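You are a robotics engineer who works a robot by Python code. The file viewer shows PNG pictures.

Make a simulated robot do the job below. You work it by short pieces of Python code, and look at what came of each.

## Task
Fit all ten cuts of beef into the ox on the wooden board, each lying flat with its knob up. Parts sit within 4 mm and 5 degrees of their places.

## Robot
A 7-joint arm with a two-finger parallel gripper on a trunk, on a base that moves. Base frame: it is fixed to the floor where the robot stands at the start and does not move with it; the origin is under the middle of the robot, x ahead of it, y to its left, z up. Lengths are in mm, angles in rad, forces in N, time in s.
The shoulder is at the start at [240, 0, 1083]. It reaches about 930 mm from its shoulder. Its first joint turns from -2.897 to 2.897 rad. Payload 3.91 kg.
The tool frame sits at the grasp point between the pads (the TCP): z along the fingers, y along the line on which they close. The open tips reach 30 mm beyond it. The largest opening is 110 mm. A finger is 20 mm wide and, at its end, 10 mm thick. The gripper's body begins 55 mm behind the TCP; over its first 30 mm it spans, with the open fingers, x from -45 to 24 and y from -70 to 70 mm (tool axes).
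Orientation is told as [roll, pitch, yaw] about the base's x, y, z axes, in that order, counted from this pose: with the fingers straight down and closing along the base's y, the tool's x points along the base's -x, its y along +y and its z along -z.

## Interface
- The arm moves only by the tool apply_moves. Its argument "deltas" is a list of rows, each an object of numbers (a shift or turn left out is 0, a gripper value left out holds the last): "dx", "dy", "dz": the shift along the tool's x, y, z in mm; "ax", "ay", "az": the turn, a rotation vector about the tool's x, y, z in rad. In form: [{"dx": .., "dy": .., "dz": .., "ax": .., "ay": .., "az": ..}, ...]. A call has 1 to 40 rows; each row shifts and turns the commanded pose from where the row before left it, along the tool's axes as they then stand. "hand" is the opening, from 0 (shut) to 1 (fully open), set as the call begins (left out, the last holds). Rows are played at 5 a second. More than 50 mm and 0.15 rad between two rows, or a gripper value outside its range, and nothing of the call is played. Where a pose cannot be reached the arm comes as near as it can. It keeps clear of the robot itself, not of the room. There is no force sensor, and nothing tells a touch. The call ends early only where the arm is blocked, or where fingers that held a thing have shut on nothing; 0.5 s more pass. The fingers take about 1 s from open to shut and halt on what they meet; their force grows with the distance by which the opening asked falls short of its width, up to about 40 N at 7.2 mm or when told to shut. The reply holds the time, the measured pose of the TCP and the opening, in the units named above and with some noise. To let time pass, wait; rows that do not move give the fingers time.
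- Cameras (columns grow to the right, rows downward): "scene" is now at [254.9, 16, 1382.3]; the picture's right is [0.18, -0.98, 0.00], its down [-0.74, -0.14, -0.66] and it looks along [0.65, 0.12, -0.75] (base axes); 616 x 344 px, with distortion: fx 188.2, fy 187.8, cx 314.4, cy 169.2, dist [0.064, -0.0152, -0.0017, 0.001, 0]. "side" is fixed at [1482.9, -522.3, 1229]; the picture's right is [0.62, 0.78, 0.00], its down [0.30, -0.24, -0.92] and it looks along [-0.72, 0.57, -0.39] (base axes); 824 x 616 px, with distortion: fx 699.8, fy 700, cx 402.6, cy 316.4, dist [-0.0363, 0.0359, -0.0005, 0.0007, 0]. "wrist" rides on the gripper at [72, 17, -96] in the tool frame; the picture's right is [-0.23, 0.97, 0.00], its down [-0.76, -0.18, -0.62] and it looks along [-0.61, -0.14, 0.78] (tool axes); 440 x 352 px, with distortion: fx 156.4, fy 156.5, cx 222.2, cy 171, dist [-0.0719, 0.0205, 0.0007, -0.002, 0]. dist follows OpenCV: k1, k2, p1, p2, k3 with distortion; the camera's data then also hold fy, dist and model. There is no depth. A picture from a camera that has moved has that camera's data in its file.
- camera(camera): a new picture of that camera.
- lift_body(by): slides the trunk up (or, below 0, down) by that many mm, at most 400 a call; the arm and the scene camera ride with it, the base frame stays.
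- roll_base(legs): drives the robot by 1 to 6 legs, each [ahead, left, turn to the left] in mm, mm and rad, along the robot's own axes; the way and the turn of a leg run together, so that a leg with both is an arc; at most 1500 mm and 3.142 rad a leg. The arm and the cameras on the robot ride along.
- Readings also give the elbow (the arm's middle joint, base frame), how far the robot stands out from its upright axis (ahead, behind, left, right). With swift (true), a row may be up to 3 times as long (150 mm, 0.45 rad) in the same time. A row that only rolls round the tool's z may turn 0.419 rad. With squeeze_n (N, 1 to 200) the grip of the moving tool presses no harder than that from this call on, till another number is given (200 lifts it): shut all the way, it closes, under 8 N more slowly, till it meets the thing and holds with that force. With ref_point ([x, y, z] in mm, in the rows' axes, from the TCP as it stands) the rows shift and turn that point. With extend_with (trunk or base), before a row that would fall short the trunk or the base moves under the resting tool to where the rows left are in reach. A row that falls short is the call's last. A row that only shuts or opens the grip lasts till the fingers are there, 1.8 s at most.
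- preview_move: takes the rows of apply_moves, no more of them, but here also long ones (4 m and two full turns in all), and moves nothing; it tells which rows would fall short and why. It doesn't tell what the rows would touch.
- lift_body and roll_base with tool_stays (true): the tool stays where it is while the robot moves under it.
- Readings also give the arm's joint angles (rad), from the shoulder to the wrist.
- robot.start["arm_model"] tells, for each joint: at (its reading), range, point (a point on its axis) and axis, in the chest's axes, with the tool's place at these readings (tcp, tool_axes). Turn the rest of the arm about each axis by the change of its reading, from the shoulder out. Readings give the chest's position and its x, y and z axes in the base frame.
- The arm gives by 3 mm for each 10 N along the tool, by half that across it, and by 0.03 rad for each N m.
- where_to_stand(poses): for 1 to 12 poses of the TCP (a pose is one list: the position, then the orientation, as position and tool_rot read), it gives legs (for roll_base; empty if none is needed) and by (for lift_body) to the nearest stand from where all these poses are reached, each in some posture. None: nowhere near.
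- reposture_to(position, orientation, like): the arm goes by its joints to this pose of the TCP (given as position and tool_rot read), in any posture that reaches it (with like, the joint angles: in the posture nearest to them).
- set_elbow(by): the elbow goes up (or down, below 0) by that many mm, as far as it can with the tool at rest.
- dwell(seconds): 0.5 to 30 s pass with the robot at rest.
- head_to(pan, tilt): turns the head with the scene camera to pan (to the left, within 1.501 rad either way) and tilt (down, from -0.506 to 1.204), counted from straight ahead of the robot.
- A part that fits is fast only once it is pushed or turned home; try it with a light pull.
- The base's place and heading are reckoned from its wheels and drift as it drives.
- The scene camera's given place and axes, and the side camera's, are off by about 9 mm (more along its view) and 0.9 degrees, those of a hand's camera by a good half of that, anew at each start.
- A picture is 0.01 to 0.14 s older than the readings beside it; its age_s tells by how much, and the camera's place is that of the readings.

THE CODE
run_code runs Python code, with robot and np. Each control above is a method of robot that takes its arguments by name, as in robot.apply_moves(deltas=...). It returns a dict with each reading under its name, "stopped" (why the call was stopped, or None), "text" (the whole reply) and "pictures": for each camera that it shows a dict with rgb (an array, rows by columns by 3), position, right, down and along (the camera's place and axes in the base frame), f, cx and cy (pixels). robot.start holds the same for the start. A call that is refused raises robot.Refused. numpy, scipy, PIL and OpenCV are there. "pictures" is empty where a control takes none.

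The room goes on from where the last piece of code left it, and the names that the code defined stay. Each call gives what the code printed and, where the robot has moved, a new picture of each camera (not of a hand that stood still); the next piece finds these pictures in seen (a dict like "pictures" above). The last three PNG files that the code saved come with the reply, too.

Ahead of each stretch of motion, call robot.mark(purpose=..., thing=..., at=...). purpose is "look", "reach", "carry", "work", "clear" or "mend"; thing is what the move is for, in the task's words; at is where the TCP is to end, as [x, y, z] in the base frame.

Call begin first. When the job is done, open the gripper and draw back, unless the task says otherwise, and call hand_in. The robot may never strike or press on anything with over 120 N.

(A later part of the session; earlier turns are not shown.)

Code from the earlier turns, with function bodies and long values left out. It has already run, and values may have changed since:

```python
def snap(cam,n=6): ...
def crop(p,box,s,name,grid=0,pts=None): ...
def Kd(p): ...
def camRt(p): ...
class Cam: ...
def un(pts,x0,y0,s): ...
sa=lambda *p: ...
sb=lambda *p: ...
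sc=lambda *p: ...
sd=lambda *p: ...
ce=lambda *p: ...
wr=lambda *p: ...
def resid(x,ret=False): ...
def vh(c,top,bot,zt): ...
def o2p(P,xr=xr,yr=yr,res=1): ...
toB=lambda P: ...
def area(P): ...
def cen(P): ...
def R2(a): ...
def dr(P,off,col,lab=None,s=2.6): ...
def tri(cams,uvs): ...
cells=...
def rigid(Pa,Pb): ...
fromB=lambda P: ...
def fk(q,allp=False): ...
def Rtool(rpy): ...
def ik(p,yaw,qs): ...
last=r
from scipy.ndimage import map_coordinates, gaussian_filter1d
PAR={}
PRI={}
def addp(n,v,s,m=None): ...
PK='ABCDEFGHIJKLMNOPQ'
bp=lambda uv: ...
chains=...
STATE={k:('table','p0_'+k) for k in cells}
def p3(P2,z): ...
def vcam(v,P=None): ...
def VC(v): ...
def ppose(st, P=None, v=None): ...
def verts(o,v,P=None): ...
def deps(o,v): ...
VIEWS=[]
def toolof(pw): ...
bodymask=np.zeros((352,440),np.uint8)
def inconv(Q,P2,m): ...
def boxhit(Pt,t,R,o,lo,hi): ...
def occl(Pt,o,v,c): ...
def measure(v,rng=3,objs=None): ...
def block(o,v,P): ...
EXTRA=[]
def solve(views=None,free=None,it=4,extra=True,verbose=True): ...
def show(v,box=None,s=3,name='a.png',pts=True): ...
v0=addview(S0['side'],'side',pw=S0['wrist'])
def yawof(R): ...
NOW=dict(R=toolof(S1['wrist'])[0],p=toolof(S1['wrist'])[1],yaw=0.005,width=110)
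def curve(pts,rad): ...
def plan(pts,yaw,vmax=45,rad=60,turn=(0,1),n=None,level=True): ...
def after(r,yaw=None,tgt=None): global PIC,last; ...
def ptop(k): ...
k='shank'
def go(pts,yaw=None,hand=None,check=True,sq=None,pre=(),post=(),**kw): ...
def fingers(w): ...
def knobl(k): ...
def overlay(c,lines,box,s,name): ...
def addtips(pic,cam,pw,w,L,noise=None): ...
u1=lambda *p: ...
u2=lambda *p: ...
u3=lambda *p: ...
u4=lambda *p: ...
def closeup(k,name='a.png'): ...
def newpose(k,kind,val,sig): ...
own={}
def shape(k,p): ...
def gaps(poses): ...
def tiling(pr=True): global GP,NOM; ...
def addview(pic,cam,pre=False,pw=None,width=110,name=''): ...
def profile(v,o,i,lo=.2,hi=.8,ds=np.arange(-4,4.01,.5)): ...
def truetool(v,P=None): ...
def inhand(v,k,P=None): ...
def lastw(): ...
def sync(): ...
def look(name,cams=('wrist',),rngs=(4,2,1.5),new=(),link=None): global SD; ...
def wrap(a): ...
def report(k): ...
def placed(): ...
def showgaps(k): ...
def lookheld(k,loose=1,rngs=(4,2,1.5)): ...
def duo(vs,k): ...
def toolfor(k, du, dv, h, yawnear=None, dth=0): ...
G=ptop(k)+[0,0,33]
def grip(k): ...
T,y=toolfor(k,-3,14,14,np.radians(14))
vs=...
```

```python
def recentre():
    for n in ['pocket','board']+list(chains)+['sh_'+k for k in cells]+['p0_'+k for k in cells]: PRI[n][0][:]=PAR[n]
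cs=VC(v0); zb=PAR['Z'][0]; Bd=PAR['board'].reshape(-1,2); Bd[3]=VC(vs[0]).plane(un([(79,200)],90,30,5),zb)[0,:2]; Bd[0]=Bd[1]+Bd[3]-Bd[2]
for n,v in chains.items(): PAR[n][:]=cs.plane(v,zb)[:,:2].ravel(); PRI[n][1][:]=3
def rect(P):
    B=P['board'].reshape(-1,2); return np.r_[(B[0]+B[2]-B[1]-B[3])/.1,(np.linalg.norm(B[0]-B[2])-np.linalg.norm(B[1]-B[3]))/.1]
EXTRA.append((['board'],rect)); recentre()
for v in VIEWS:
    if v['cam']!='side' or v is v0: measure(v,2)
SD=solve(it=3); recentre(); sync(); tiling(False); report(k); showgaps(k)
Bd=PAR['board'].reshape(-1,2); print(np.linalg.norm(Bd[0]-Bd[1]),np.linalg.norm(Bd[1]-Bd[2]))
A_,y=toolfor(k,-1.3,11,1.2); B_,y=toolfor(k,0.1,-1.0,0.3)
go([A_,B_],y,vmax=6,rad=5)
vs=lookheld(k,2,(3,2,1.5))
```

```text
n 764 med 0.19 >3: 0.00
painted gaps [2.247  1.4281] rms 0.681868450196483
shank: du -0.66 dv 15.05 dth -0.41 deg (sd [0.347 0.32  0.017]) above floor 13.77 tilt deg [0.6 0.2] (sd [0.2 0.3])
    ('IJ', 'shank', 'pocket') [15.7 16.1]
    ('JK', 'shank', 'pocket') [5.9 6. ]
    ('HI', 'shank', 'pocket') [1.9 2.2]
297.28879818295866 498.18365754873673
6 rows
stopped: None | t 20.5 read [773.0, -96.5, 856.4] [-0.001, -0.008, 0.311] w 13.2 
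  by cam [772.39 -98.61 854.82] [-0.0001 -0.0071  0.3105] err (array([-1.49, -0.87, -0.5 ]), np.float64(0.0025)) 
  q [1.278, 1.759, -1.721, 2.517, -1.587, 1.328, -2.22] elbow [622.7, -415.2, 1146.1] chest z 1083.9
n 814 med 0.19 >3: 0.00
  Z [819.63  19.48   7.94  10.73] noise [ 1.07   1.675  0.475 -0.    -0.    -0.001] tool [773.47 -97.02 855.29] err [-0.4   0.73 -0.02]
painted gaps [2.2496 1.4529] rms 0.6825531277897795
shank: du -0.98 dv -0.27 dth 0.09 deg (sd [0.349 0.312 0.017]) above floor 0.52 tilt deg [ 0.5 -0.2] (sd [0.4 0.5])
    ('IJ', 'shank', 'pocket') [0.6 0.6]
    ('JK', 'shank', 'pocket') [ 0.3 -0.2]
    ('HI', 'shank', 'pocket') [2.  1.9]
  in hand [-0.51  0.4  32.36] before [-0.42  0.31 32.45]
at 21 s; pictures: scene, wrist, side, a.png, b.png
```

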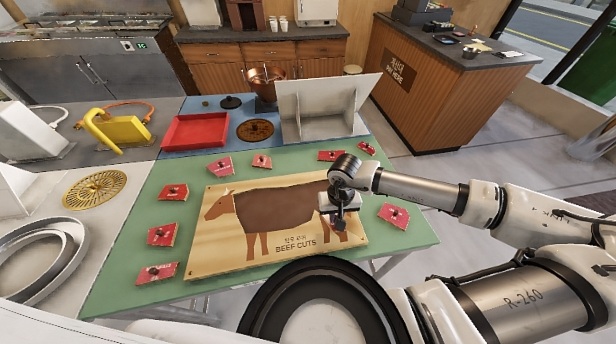

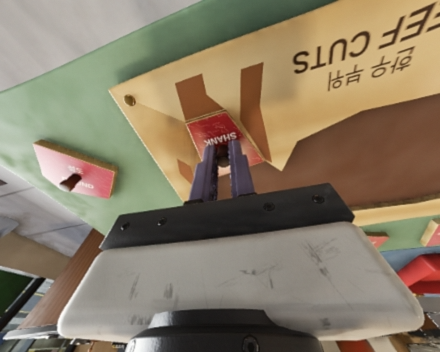

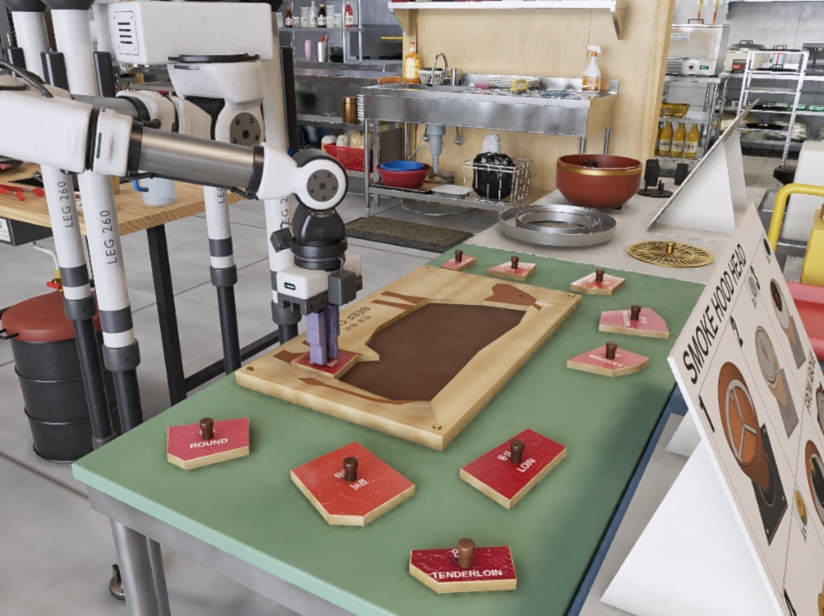

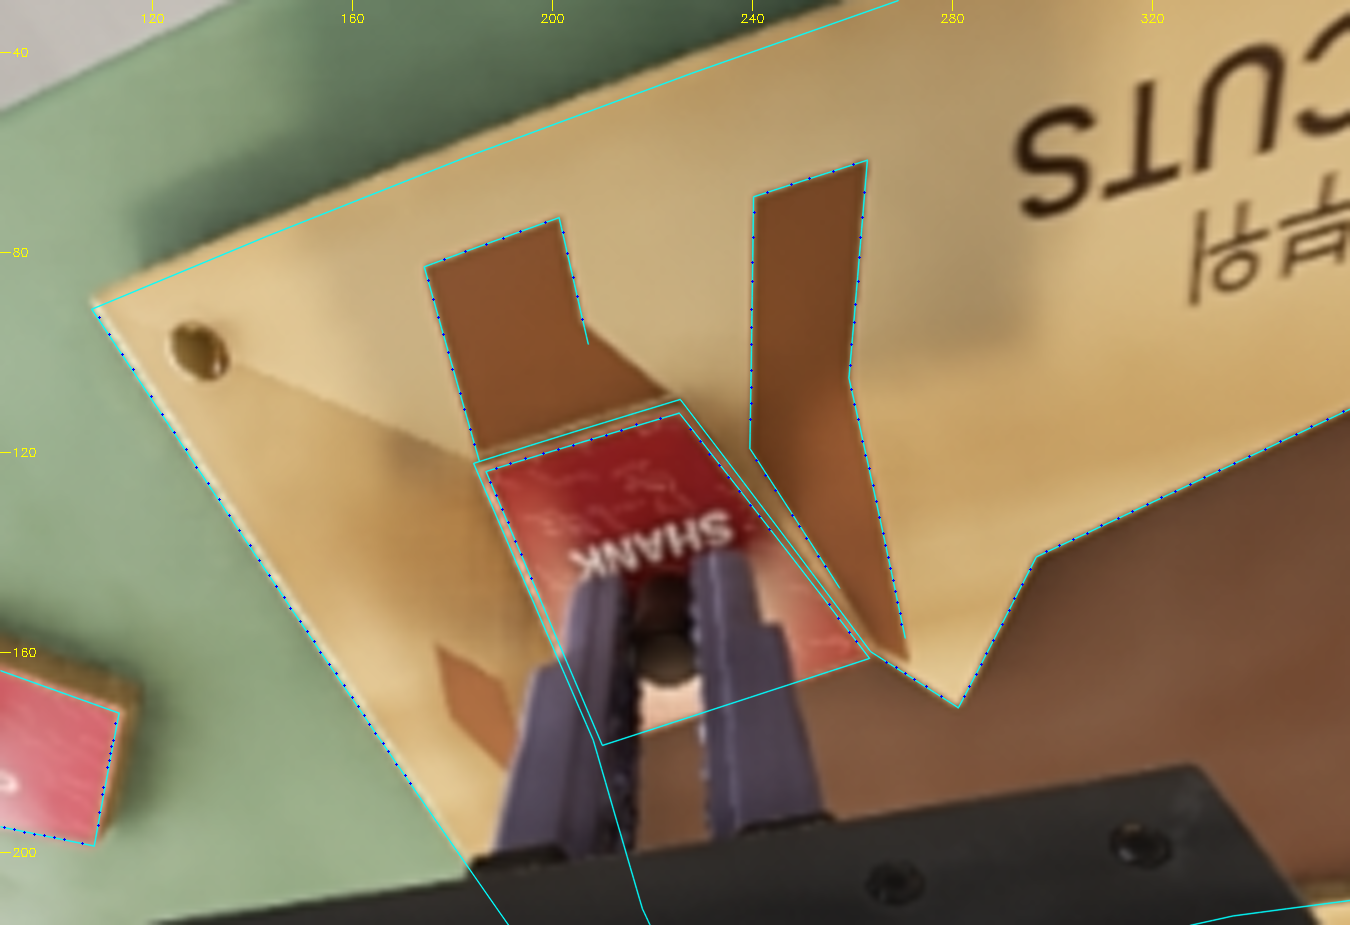

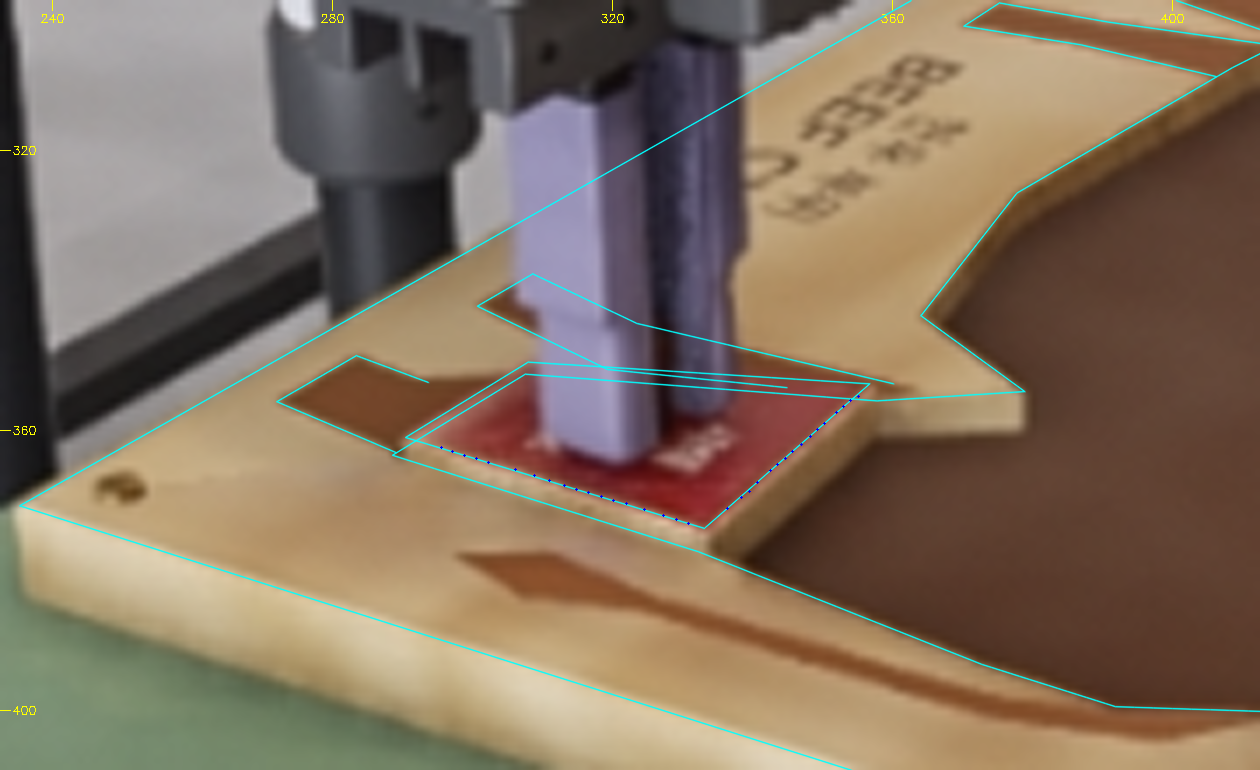

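```python
LABEL=dict(shank='shank',round='round',rump='rump',neck='neck',shoulder='shoulder',loin='loin',rib='rib',brisket='brisket',tender='tenderloin',strip='striploin')
def refresh():
    # new pose for every piece that lies in the ox, starting from the last one
    new=[]
    for j,(kind,n) in list(STATE.items()):
        if kind!='table':
            m=newpose(j,'pocket',PAR[n][:3],[5,5,.1]); new.append(m)
            EXTRA.append(([n,m],lambda P,n=n,m=m:(P[m]-P[n][:3])/[.7,.7,.012]))
    return new
def release(k,hand=.33):
    robot.mark(purpose='clear',thing=LABEL[k]+' cut of beef',at=list(NOW['p']))
    r=robot.apply_moves(deltas=[{}],hand=hand); after(r)
    vs=look('released '+k,('wrist','side'),(2,1.5),refresh()); recentre(); tiling(False)
    for j in placed(): report(j)
    showgaps(k); duo(vs,k); return vs
def reach(k,yaw,z=900):
    G=ptop(k)+[0,0,33.5]
    robot.mark(purpose='reach',thing=LABEL[k]+' cut of beef',at=list(G))
    go([np.r_[NOW['p'][:2],z+8],np.r_[G[:2],z],G],np.radians(yaw),rad=25,vmax=40,turn=(.15,.85))
    vs=look('at '+k); print('knob in tool',inhand(vs[0],k)[1]); closeup(k,'c.png'); return vs
vs=release(k)
k='round'; vs=reach(k,8)
```

```text
stopped: None | t 21.5 read [772.7, -98.2, 853.4] [-0.001, -0.008, 0.311] w 35.7 
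  by cam [772.47 -97.42 854.99] [-0.0006 -0.0067  0.3096] err None 
  q [1.278, 1.758, -1.724, 2.517, -1.592, 1.326, -2.22] elbow [622.7, -415.2, 1146.1] chest z 1083.9
n 862 med 0.20 >3: 0.00
  Z [819.63  20.06   7.94  11.33] noise [ 0.689  0.258 -0.576  0.    -0.    -0.   ] tool [773.17 -97.15 854.43] err None
painted gaps [2.2549 1.4569] rms 0.6837556829250758
shank: du -0.90 dv -0.62 dth 0.05 deg (sd [0.323 0.304 0.017])
    ('IJ', 'shank', 'pocket') [0.2 0.3]
    ('JK', 'shank', 'pocket') [ 0.3 -0.3]
    ('HI', 'shank', 'pocket') [1.9 1.9]
11 rows
stopped: None | t 24.2 read [838.2, -286.6, 844.9] [-0.003, -0.002, 0.139] w 35.7 
  by cam [ 837.88 -288.73  846.13] [-0.0026  0.0015  0.1383] err (array([ 0.78, -1.17,  1.73]), np.float64(-0.0013)) 
  q [1.573, 1.703, -1.738, 2.14, -1.55, 1.36, -2.721] elbow [520.3, -443.2, 1124.6] chest z 1083.9
n 882 med 0.21 >3: 0.00
  Z [819.68  20.07   7.94  11.36] noise [-0.177  0.373 -0.758  0.002 -0.001  0.001] tool [ 837.84 -288.04  845.46] err [ 0.74 -0.48  1.06]
knob in tool [ 0.5975  0.3733 34.4954]
at 24 s; pictures: scene, wrist, side, a.png, b.png, c.png
```

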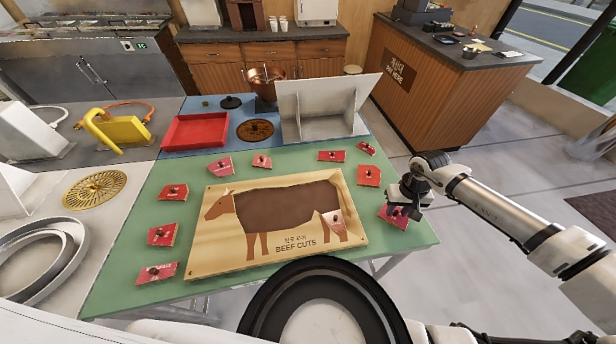

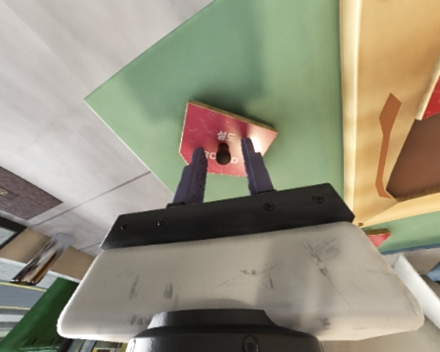

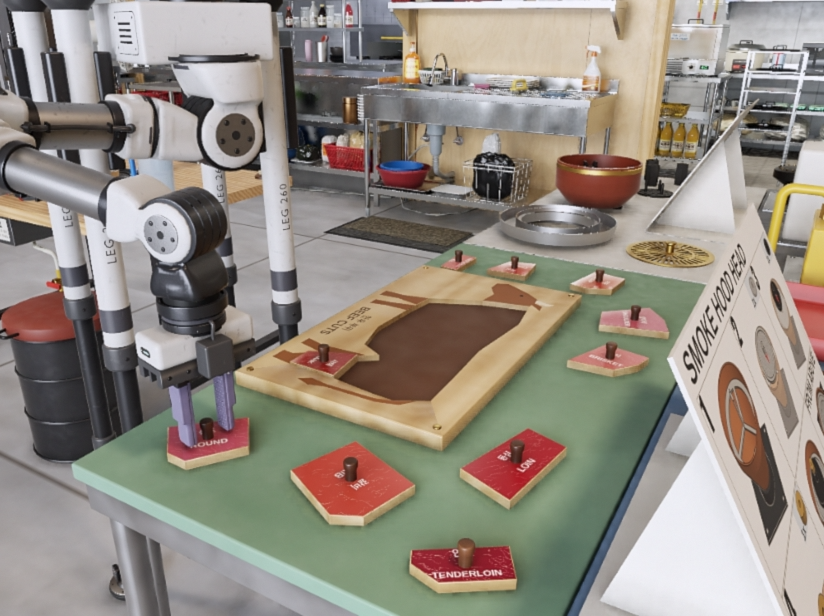

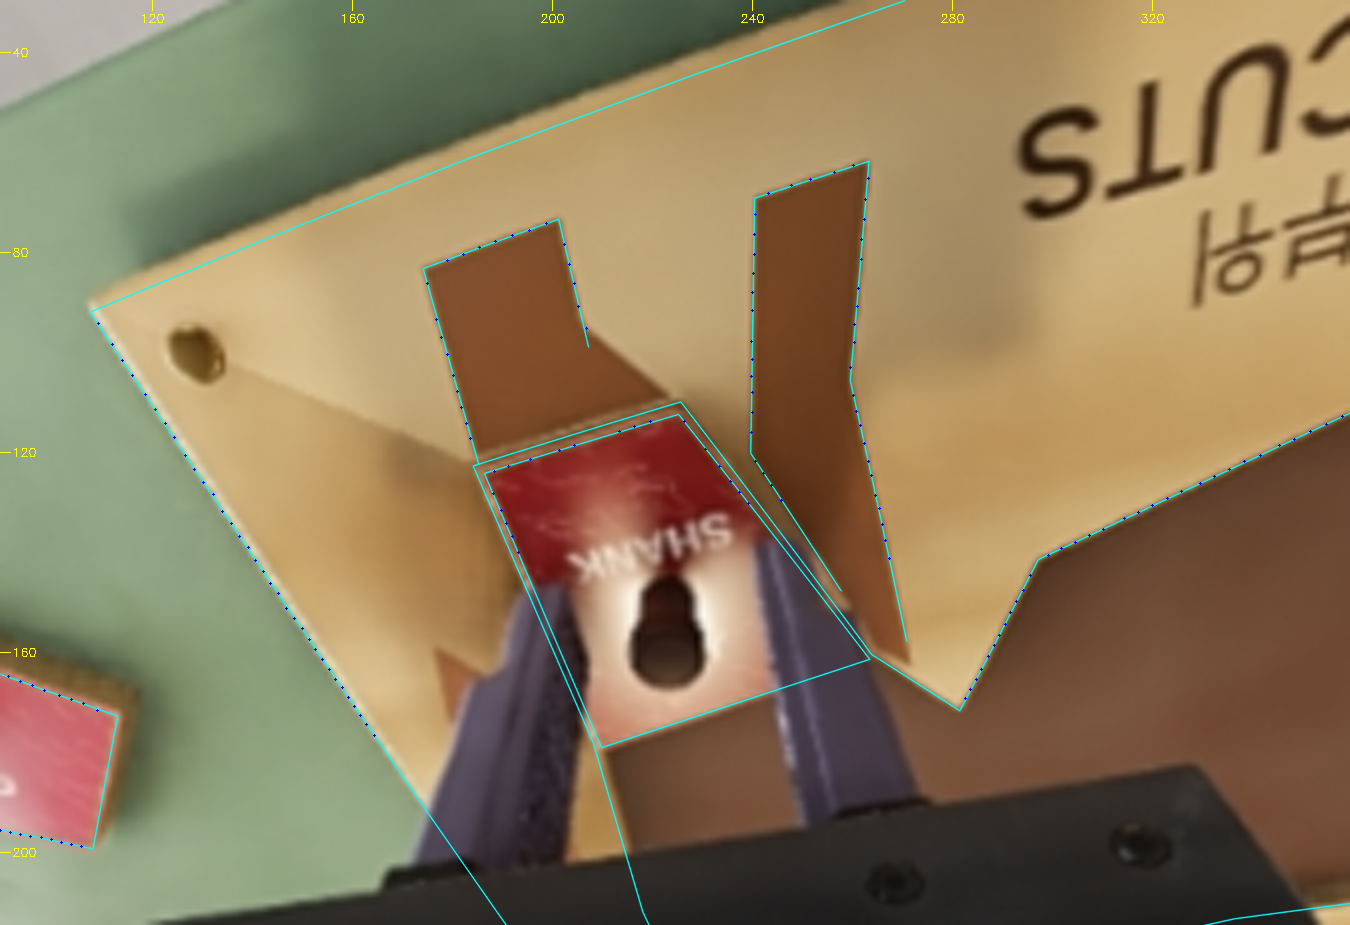

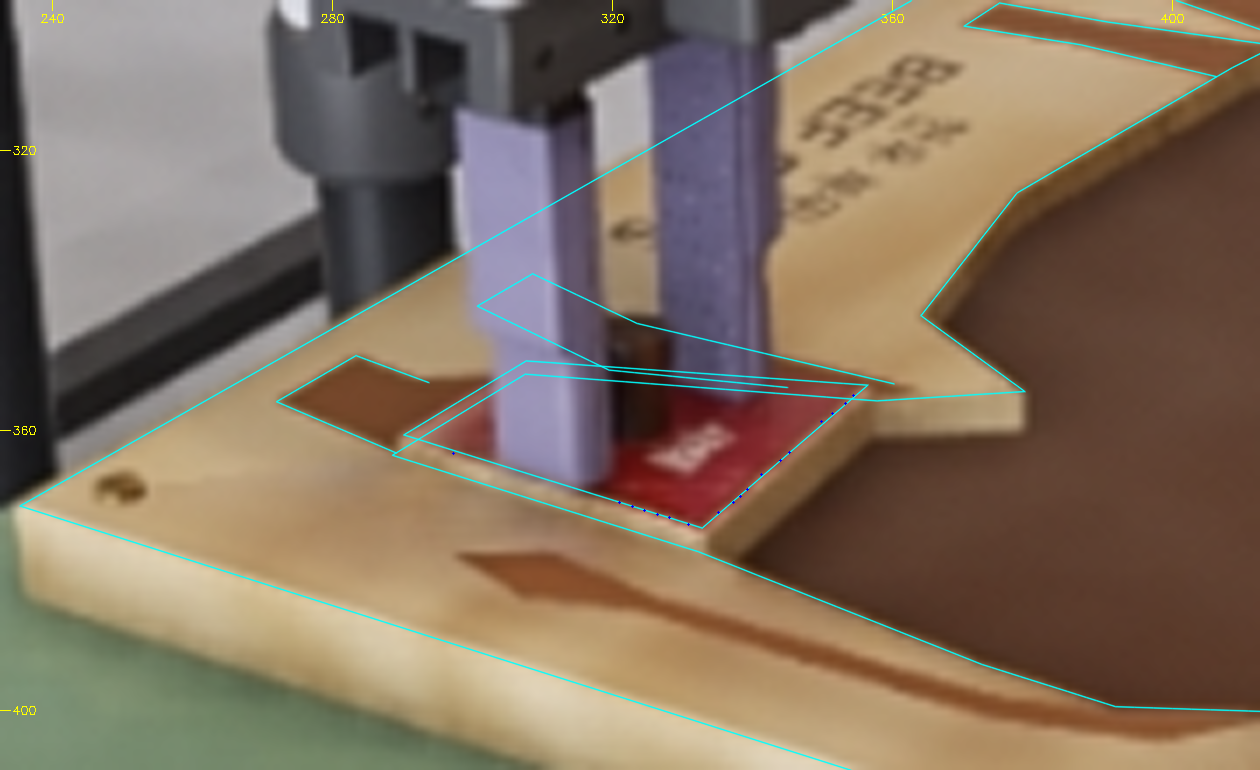

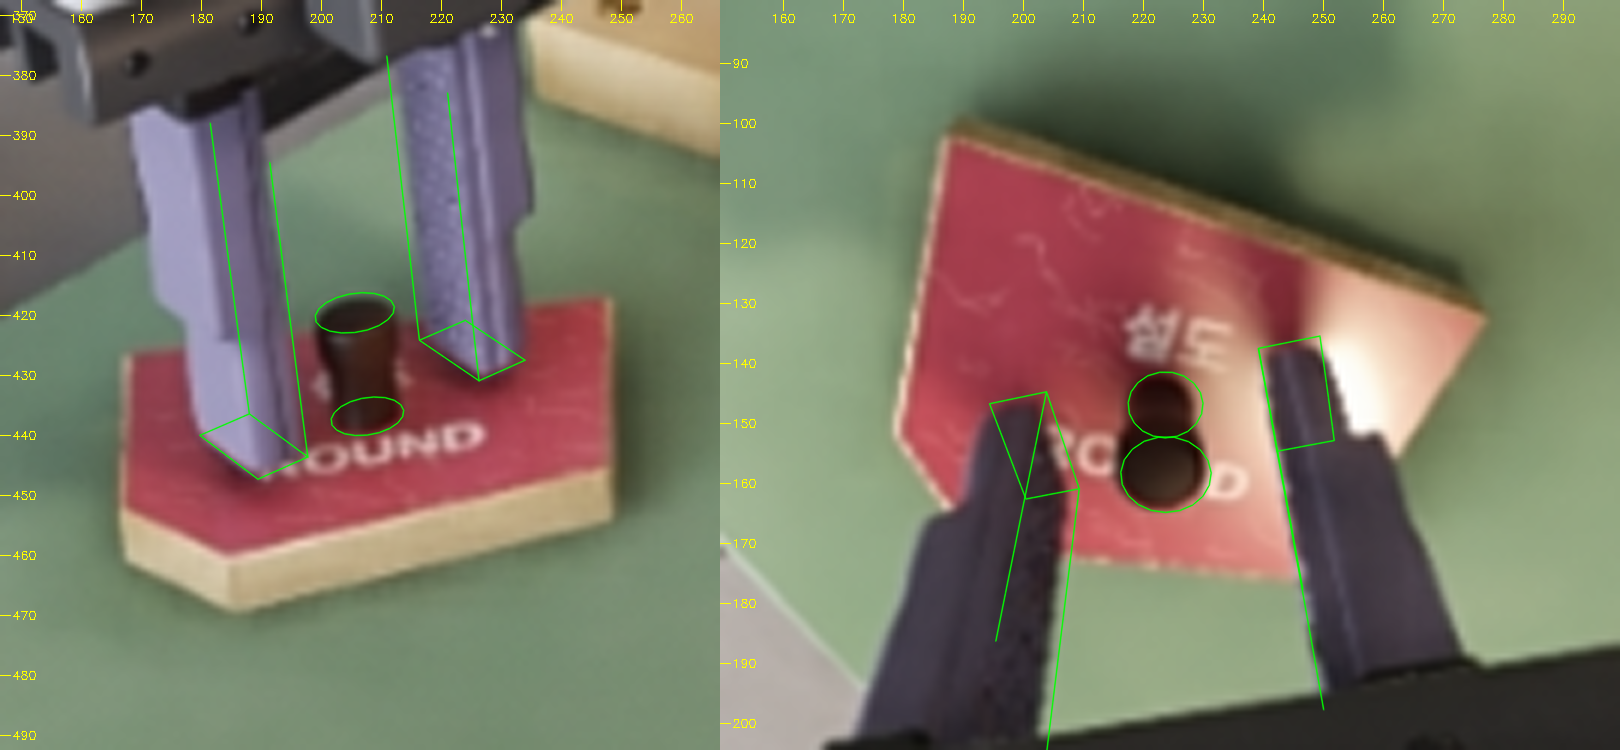

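```python
def grip(k):
    e=inhand(lastw(),k)[1]-[0,0,32.8]
    rows=[{}] if np.abs(e).max()<1.0 else [dict(dx=float(e[0]),dy=float(e[1]),dz=float(e[2])),{},{}]
    r=robot.apply_moves(deltas=rows,hand=0); after(r)
    n=newpose(k,'table',PAR[STATE[k][1]],[3,3,.05])
    vs=look('grip '+k,('wrist','side'),(2.5,1.5),[n]); print('knob in tool',inhand(vs[0],k)[1]); recentre(); tiling(False)
    assert 11<NOW['width']<14.5
    return vs
def carry(k,du,dv,turn,z=908,h=17,via=None):
    T,y=toolfor(k,du,dv,h,NOW['yaw']+np.radians(turn)); print(T,np.degrees(y))
    robot.mark(purpose='carry',thing=LABEL[k]+' cut of beef',at=list(toolfor(k,0,0,0,y)[0]))
    go([np.r_[NOW['p'][:2],z]]+(via or [])+[np.r_[T[:2],z],T],y,rad=25,vmax=34,turn=(.12,.88))
    assert NOW['width']>8 and not last['stopped']
    return lookheld(k)
vs=grip(k)
vs=carry(k,-2,10,-139)
```

```text
stopped: None | t 24.9 read [836.4, -286.0, 843.7] [-0.003, -0.002, 0.139] w 13.0 
  by cam [ 837.19 -287.36  843.9 ] [-0.0009  0.0002  0.1395] err None 
  q [1.574, 1.702, -1.744, 2.143, -1.555, 1.356, -2.719] elbow [520.7, -445.0, 1123.3] chest z 1083.9
n 914 med 0.21 >3: 0.00
  Z [819.7   20.07   7.94  11.34] noise [-0.378 -0.127 -0.136  0.    -0.    -0.   ] tool [ 836.81 -287.51  843.77] err None
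knob in tool [-0.3832  0.2904 32.7919]
painted gaps [2.3118 1.4284] rms 0.6940680676235736
[840.4057 -55.1179 872.8903] -131.20722640911032
26 rows
stopped: None | t 30.3 read [839.2, -52.9, 872.5] [-0.001, -0.002, -2.29] w 13.0 
  by cam [841.19 -53.29 870.37] [-0.0028 -0.0017 -2.2898] err (array([ 0.79,  1.82, -2.52]), np.float64(0.0002)) 
  q [1.033, 1.89, -1.744, 2.304, -1.436, 1.234, 0.37] elbow [690.5, -362.1, 1193.0] chest z 1083.7
n 956 med 0.21 >3: 0.00
  Z [819.67  20.09   7.96  11.34] noise [-0.056 -0.121  0.779 -0.001  0.001 -0.002] tool [840.98 -53.39 871.23] err [ 0.58  1.73 -1.66]
painted gaps [2.3242 1.4507] rms 0.698770897511588
round: du -3.39 dv 10.91 dth -0.18 deg (sd [0.286 0.262 0.017]) above floor 15.57 tilt deg [-0.2  0.2] (sd [0.4 0.4])
    ('GH', 'round', 'pocket') [5.5 5.3]
    ('HK', 'round', 'shank') [12.9 12.6]
    ('KL', 'round', 'pocket') [4.8 4.9]
  in hand [-0.49  0.29 32.6 ] before [-0.41  0.3  32.73]
at 30 s; pictures: scene, wrist, side, a.png, b.png
```

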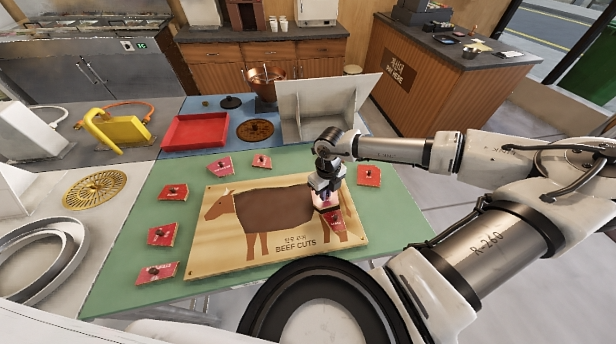

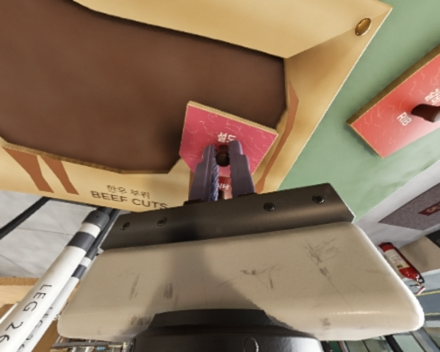

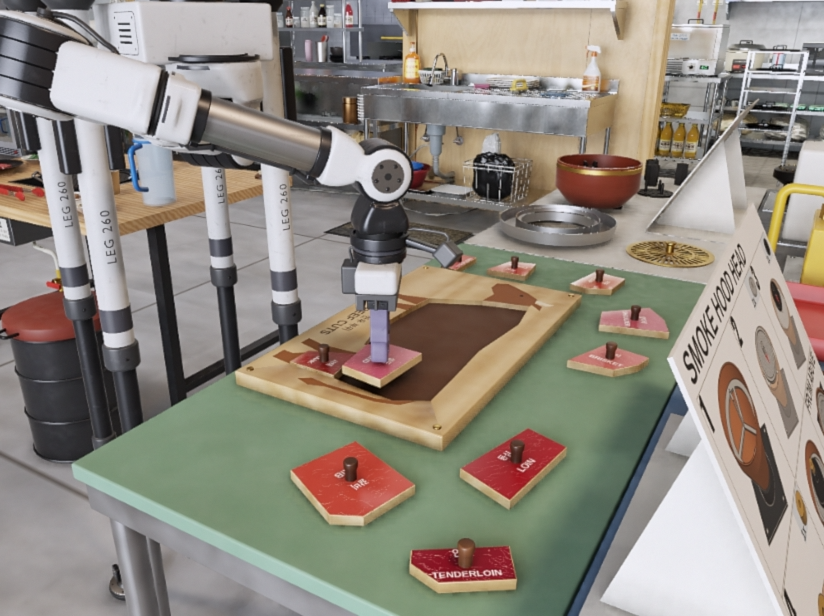

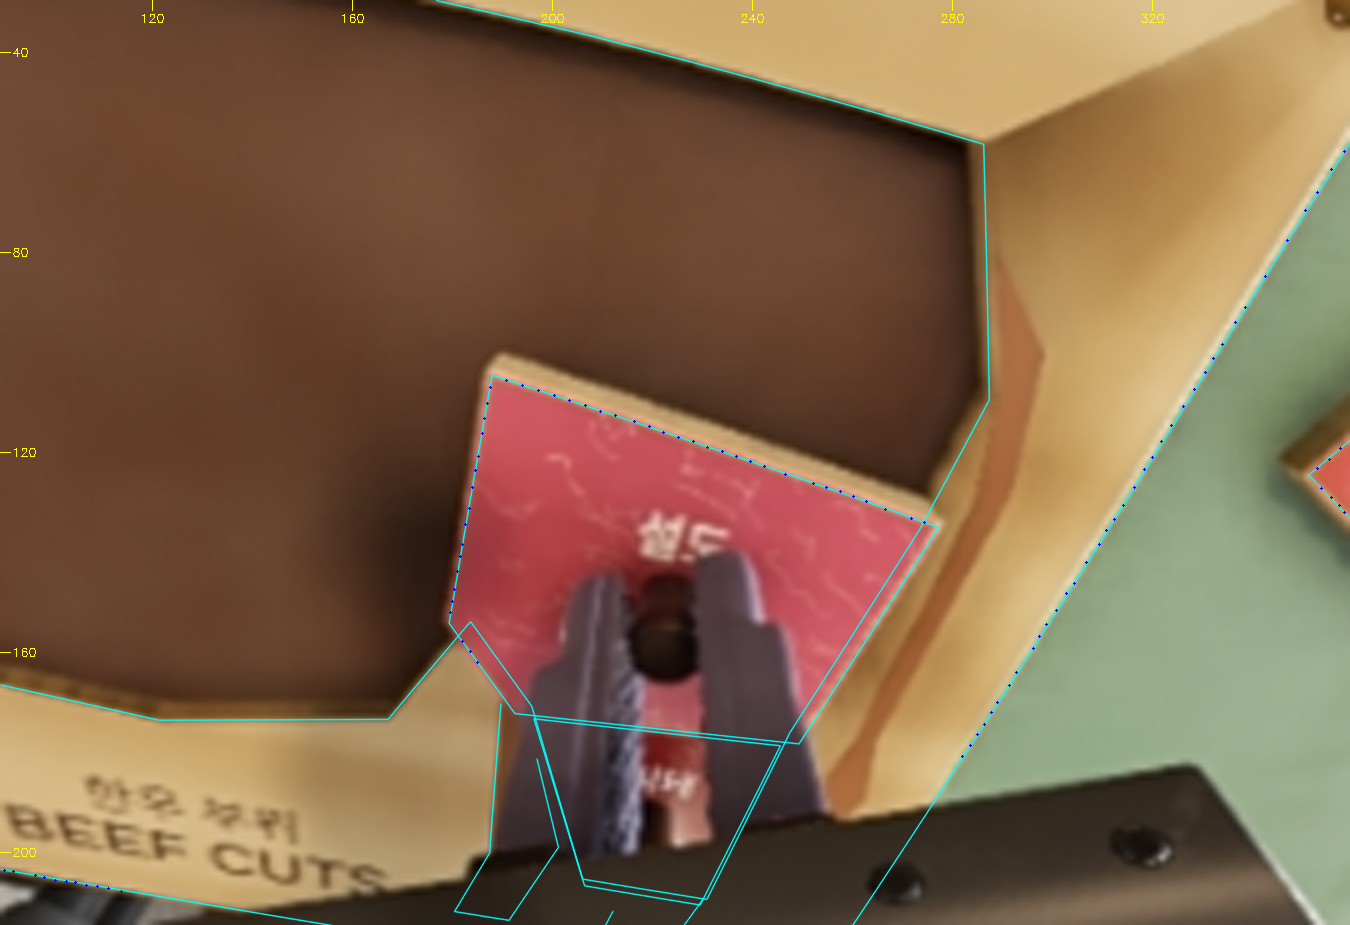

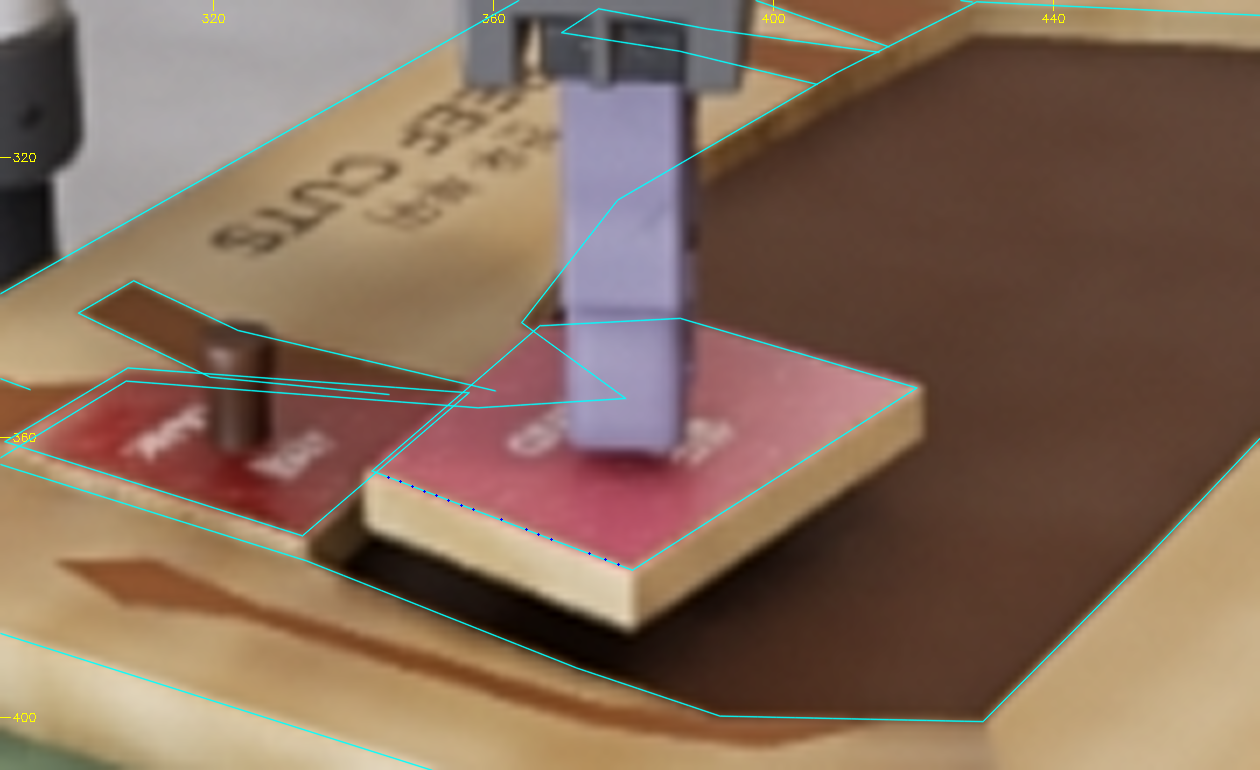

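```python
SRC='''
def measure(v,rng=3,objs=None):
    c=VC(v); img=v['pic']['img']; H,W_=img.shape[:2]
    red=1.6*(.6*img[...,0]+.4*img[...,2]-img[...,1]); lum=img[...,1]; woodg=img[...,0]
    if objs is None: v['meas']={}; v['pts']={}
    for o in (objs or ['pocket','board']+list(chains)+list(v['state'])):
        X=verts(o,v); n=len(X); sg=np.sign(area(X[:,:2])); out=[]; v['pts'][o]=[]
        for i in range(n-1 if o in chains else n):
            a,b=X[i],X[(i+1)%n]; e=(b-a)/np.linalg.norm(b-a); nrm=np.array([e[1],-e[0],0])*sg
            mid=(a+b)/2
            cc=(np.array([a,b])-c.t)@c.R
            if (cc[:,2]<20).all(): continue
            face=(c.t-mid)@nrm; lev=0; sig=.12 if o!='board' else .25
            ch=red if o in cells else (woodg if o=='board' else -lum)
            if o in('pocket','board'):
                h=PAR['Z'][2 if o=='pocket' else 1]
                if o=='pocket':
                    nb=own[''.join(sorted(PK[i]+PK[(i+1)%n]))][0][0]
                    if v['state'][nb][0]!='table' and np.linalg.norm(PAR[v['state'][nb][1]][:2]-NOM[nb][:2])<5: continue
                if (face<0)==(o=='pocket'):
                    if o=='board': continue
                    tt=c.proj(mid+e)-c.proj(mid); tt/=np.linalg.norm(tt); d_=c.proj(mid-[0,0,h])-c.proj(mid); wpx=abs(tt[0]*d_[1]-tt[1]*d_[0])
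                    if wpx>3.5: lev=1; a=a-[0,0,h]; b=b-[0,0,h]; sig=.2
                    elif wpx>.4: continue
            L=np.linalg.norm(b-a); s=np.linspace(0,1,int(L/.7)); Pt=a+np.outer(s,b-a); cc=(Pt-c.t)@c.R
            ok=(cc[:,2]>20)&(np.hypot(cc[:,0],cc[:,1])<1.8*cc[:,2])
            if ok.sum()<6: continue
            Pt=Pt[ok]; s=s[ok]; uv=c.proj(Pt); tg=c.proj(Pt+e*.1)-uv; tg/=np.linalg.norm(tg,axis=1)[:,None]
            nn=np.c_[tg[:,1],-tg[:,0]]; nn*=np.sign(((c.proj(Pt+nrm*.1)-uv)*nn).sum(1))[:,None]
            ok=(uv[:,0]>rng+3)&(uv[:,0]<W_-rng-4)&(uv[:,1]>rng+3)&(uv[:,1]<H-rng-4)&(np.linalg.norm(uv-uv[0],axis=1)>2.2)&(np.linalg.norm(uv-uv[-1],axis=1)>2.2)
            if ok.sum()<6: continue
            ok&=~occl(Pt,o,v,c)
            if v['cam']=='wrist': ok&=bodymask[np.clip(uv[:,1].astype(int)+2,0,351),np.clip(uv[:,0].astype(int),0,439)]==0
            if o in cells:
                # skip where another piece's paint lies within 3 px
                for j in v['state']:
                    if j!=o:
                        Wj=verts(j,v)
                        if np.linalg.norm(Wj.mean(0)-X.mean(0))<200: ok&=~inconv(c.plane(uv+nn*2.6,Wj[:,2].mean())[:,:2],Wj[:,:2],0)
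            if ok.sum()<6: continue
            uv,nn,s=uv[ok],nn[ok],s[ok]
            ds=np.arange(-rng-1.5,rng+1.51,.25); G=uv[:,None,:]+ds[None,:,None]*nn[:,None,:]
            pr=map_coordinates(ch,[G[...,1],G[...,0]],order=1,mode='nearest')
            g=-gaussian_filter1d(pr,2.4,axis=1,order=1)*4
            j=(g[:,6:-6]*np.exp(-.5*(ds[6:-6]/(1.3*rng))**2)).argmax(1)+6; I=np.arange(len(j)); g0,g1,g2=g[I,j-1],g[I,j],g[I,j+1]
            d=ds[j]+.25*np.clip(.5*(g0-g2)/(g0-2*g1+g2-1e-9),-1,1)
            ok=(g1>(22 if lev else 10))&(g1>=g0)&(g1>=g2)&(g1>.45*np.percentile(g1,80))
            if ok.sum()<max(6,.4*len(ok)): continue
            uv,nn,s,d=uv[ok],nn[ok],s[ok],d[ok]
            A=np.c_[np.ones(len(s)),s-s.mean()]; co=np.array([np.median(d),0])
            for it in range(8):
                r_=d-A@co; w=1/(1+(r_/.3)**2); co=np.linalg.solve(A.T@(A*w[:,None])+1e-9*np.eye(2),A.T@(w*d))
            ok=abs(d-A@co)<.6
            if ok.mean()<.6: continue
            uv,nn,s,d=uv[ok],nn[ok],s[ok],d[ok]; dd=(A@co)[ok]
            st_=np.linalg.norm(np.diff(uv,axis=0),axis=1); lp=np.minimum(st_,2*np.median(st_)).sum()
            if lp<4: continue
            ii=[int(.21*len(s)),int(.79*len(s))]; pp=uv[ii]+dd[ii,None]*nn[ii]
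            ry=c.ray(pp)@c.R; mag=np.linalg.norm((c.ray(pp+nn[ii]*.1)@c.R-ry),axis=1)*10*c.K[0,0]
            sg_=np.hypot(sig,.6/np.sqrt(lp))*(1.3 if v['cam']=='scene' else 1)
            for q_ in range(2): out.append([i,(i+1)%n,lev,*ry[q_],sg_*mag[q_]])
            v['pts'][o].append(uv+d[:,None]*nn)
        if out: v['meas'][o]=np.array(out)
        else: v['meas'].pop(o,None)
'''
exec(SRC)
for v in VIEWS:
    if v['cam']!='side' or v is v0: measure(v,1.5)
    elif v['meas']: measure(v,1.5,list(v['meas']))
SD=solve(it=3); recentre(); sync(); tiling(); report(k); showgaps(k); print(PAR['Z'],PAR['wrist'])
```

```text
n 1002 med 0.21 >3: 0.00
painted gaps [2.1856 1.3745] rms 0.550281611169114
('Gg', 'round', 'rump') [2.1 2.2]
('GH', 'round', 'pocket') [1.4 1.3]
('HK', 'round', 'shank') [2.4 2.2]
('KL', 'round', 'pocket') [1.1 1.2]
('Lf', 'round', 'brisket') [2.2 2.4]
('fg', 'round', 'tender') [2.  2.4]
('NO', 'rib', 'pocket') [1.4 1.8]
('Ob', 'rib', 'shoulder') [2.3 2. ]
('bc', 'rib', 'loin') [2.5 2.4]
('ce', 'rib', 'tender') [2.3 1.9]
('Ne', 'rib', 'brisket') [2.1 2.4]
('IJ', 'shank', 'pocket') [1.4 1.4]
('JK', 'shank', 'pocket') [2.  1.4]
('HI', 'shank', 'pocket') [1.5 1.6]
('BC', 'loin', 'pocket') [1.4 1.8]
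('Cd', 'loin', 'strip') [2. 2.]
('cd', 'loin', 'tender') [2.3 2.1]
('ab', 'loin', 'shoulder') [2.  2.2]
('Ba', 'loin', 'neck') [2.3 1.4]
('dh', 'tender', 'strip') [2.1 2.6]
('gh', 'tender', 'rump') [2.3 2. ]
('ef', 'tender', 'brisket') [3.  2.1]
('LM', 'brisket', 'pocket') [1.2 1.2]
('MN', 'brisket', 'pocket') [1.7 1.5]
('PQ', 'shoulder', 'pocket') [3.1 0.8]
('Qa', 'shoulder', 'neck') [-0.   2.6]
('OP', 'shoulder', 'pocket') [1.2 1.2]
('Dh', 'rump', 'strip') [0.7 2.2]
('DE', 'rump', 'pocket') [0.8 1.5]
('EF', 'rump', 'pocket') [2.  1.3]
('FG', 'rump', 'pocket') [ 1.1 -0.5]
('AQ', 'neck', 'pocket') [1.5 0.2]
('AB', 'neck', 'pocket') [0.7 1.5]
('CD', 'strip', 'pocket') [1.2 2. ]
round: du -3.44 dv 10.95 dth -0.04 deg (sd [0.273 0.261 0.017]) above floor 15.92 tilt deg [0.  0.1] (sd [0.3 0.3])
    ('GH', 'round', 'pocket') [5.5 5.4]
    ('HK', 'round', 'shank') [12.6 12.4]
    ('KL', 'round', 'pocket') [4.7 4.8]
[819.7431  20.0921   7.9976  11.198 ] [ -0.951    1.5202 -13.793    0.0106  -0.0005  -0.0031]
at 30 s; pictures: none, as the robot has not moved
```

```python
def seat(k,a,b,h=(1.2,.2),dth=0):
    A_,y=toolfor(k,*a,h[0],dth=dth); B_,y=toolfor(k,*b,h[1],dth=dth)
    go([A_,B_],y,vmax=6,rad=4)
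    return lookheld(k,2,(3,2,1.5))
vs=seat(k,(-2,9),(0.9,-2.1))
```

```text
7 rows
stopped: None | t 32.0 read [831.0, -61.7, 858.0] [-0.001, 0.002, -2.29] w 13.0 
  by cam [831.95 -61.32 857.64] [-0.0022  0.0027 -2.2912] err (array([1.76, 0.83, 2.13]), np.float64(-0.0003)) 
  q [1.063, 1.88, -1.777, 2.337, -1.482, 1.208, 0.379] elbow [684.2, -371.1, 1185.5] chest z 1083.7
n 1038 med 0.21 >3: 0.00
  Z [819.72  20.08   7.99  11.19] noise [-0.181 -0.221 -0.044 -0.     0.001  0.001] tool [831.7  -61.65 857.69] err [1.51 0.5  2.17]
painted gaps [2.1926 1.3689] rms 0.5332965924285219
round: du 0.85 dv -0.68 dth 0.08 deg (sd [0.348 0.251 0.017]) above floor 2.11 tilt deg [ 0.1 -0.2] (sd [0.2 0.4])
    ('GH', 'round', 'pocket') [-0.2 -0.3]
    ('HK', 'round', 'shank') [0.6 0.3]
    ('KL', 'round', 'pocket') [0.7 0.7]
  in hand [-0.58  0.3  32.66] before [-0.55  0.36 32.44]
at 32 s; pictures: scene, wrist, side, a.png, b.png
```

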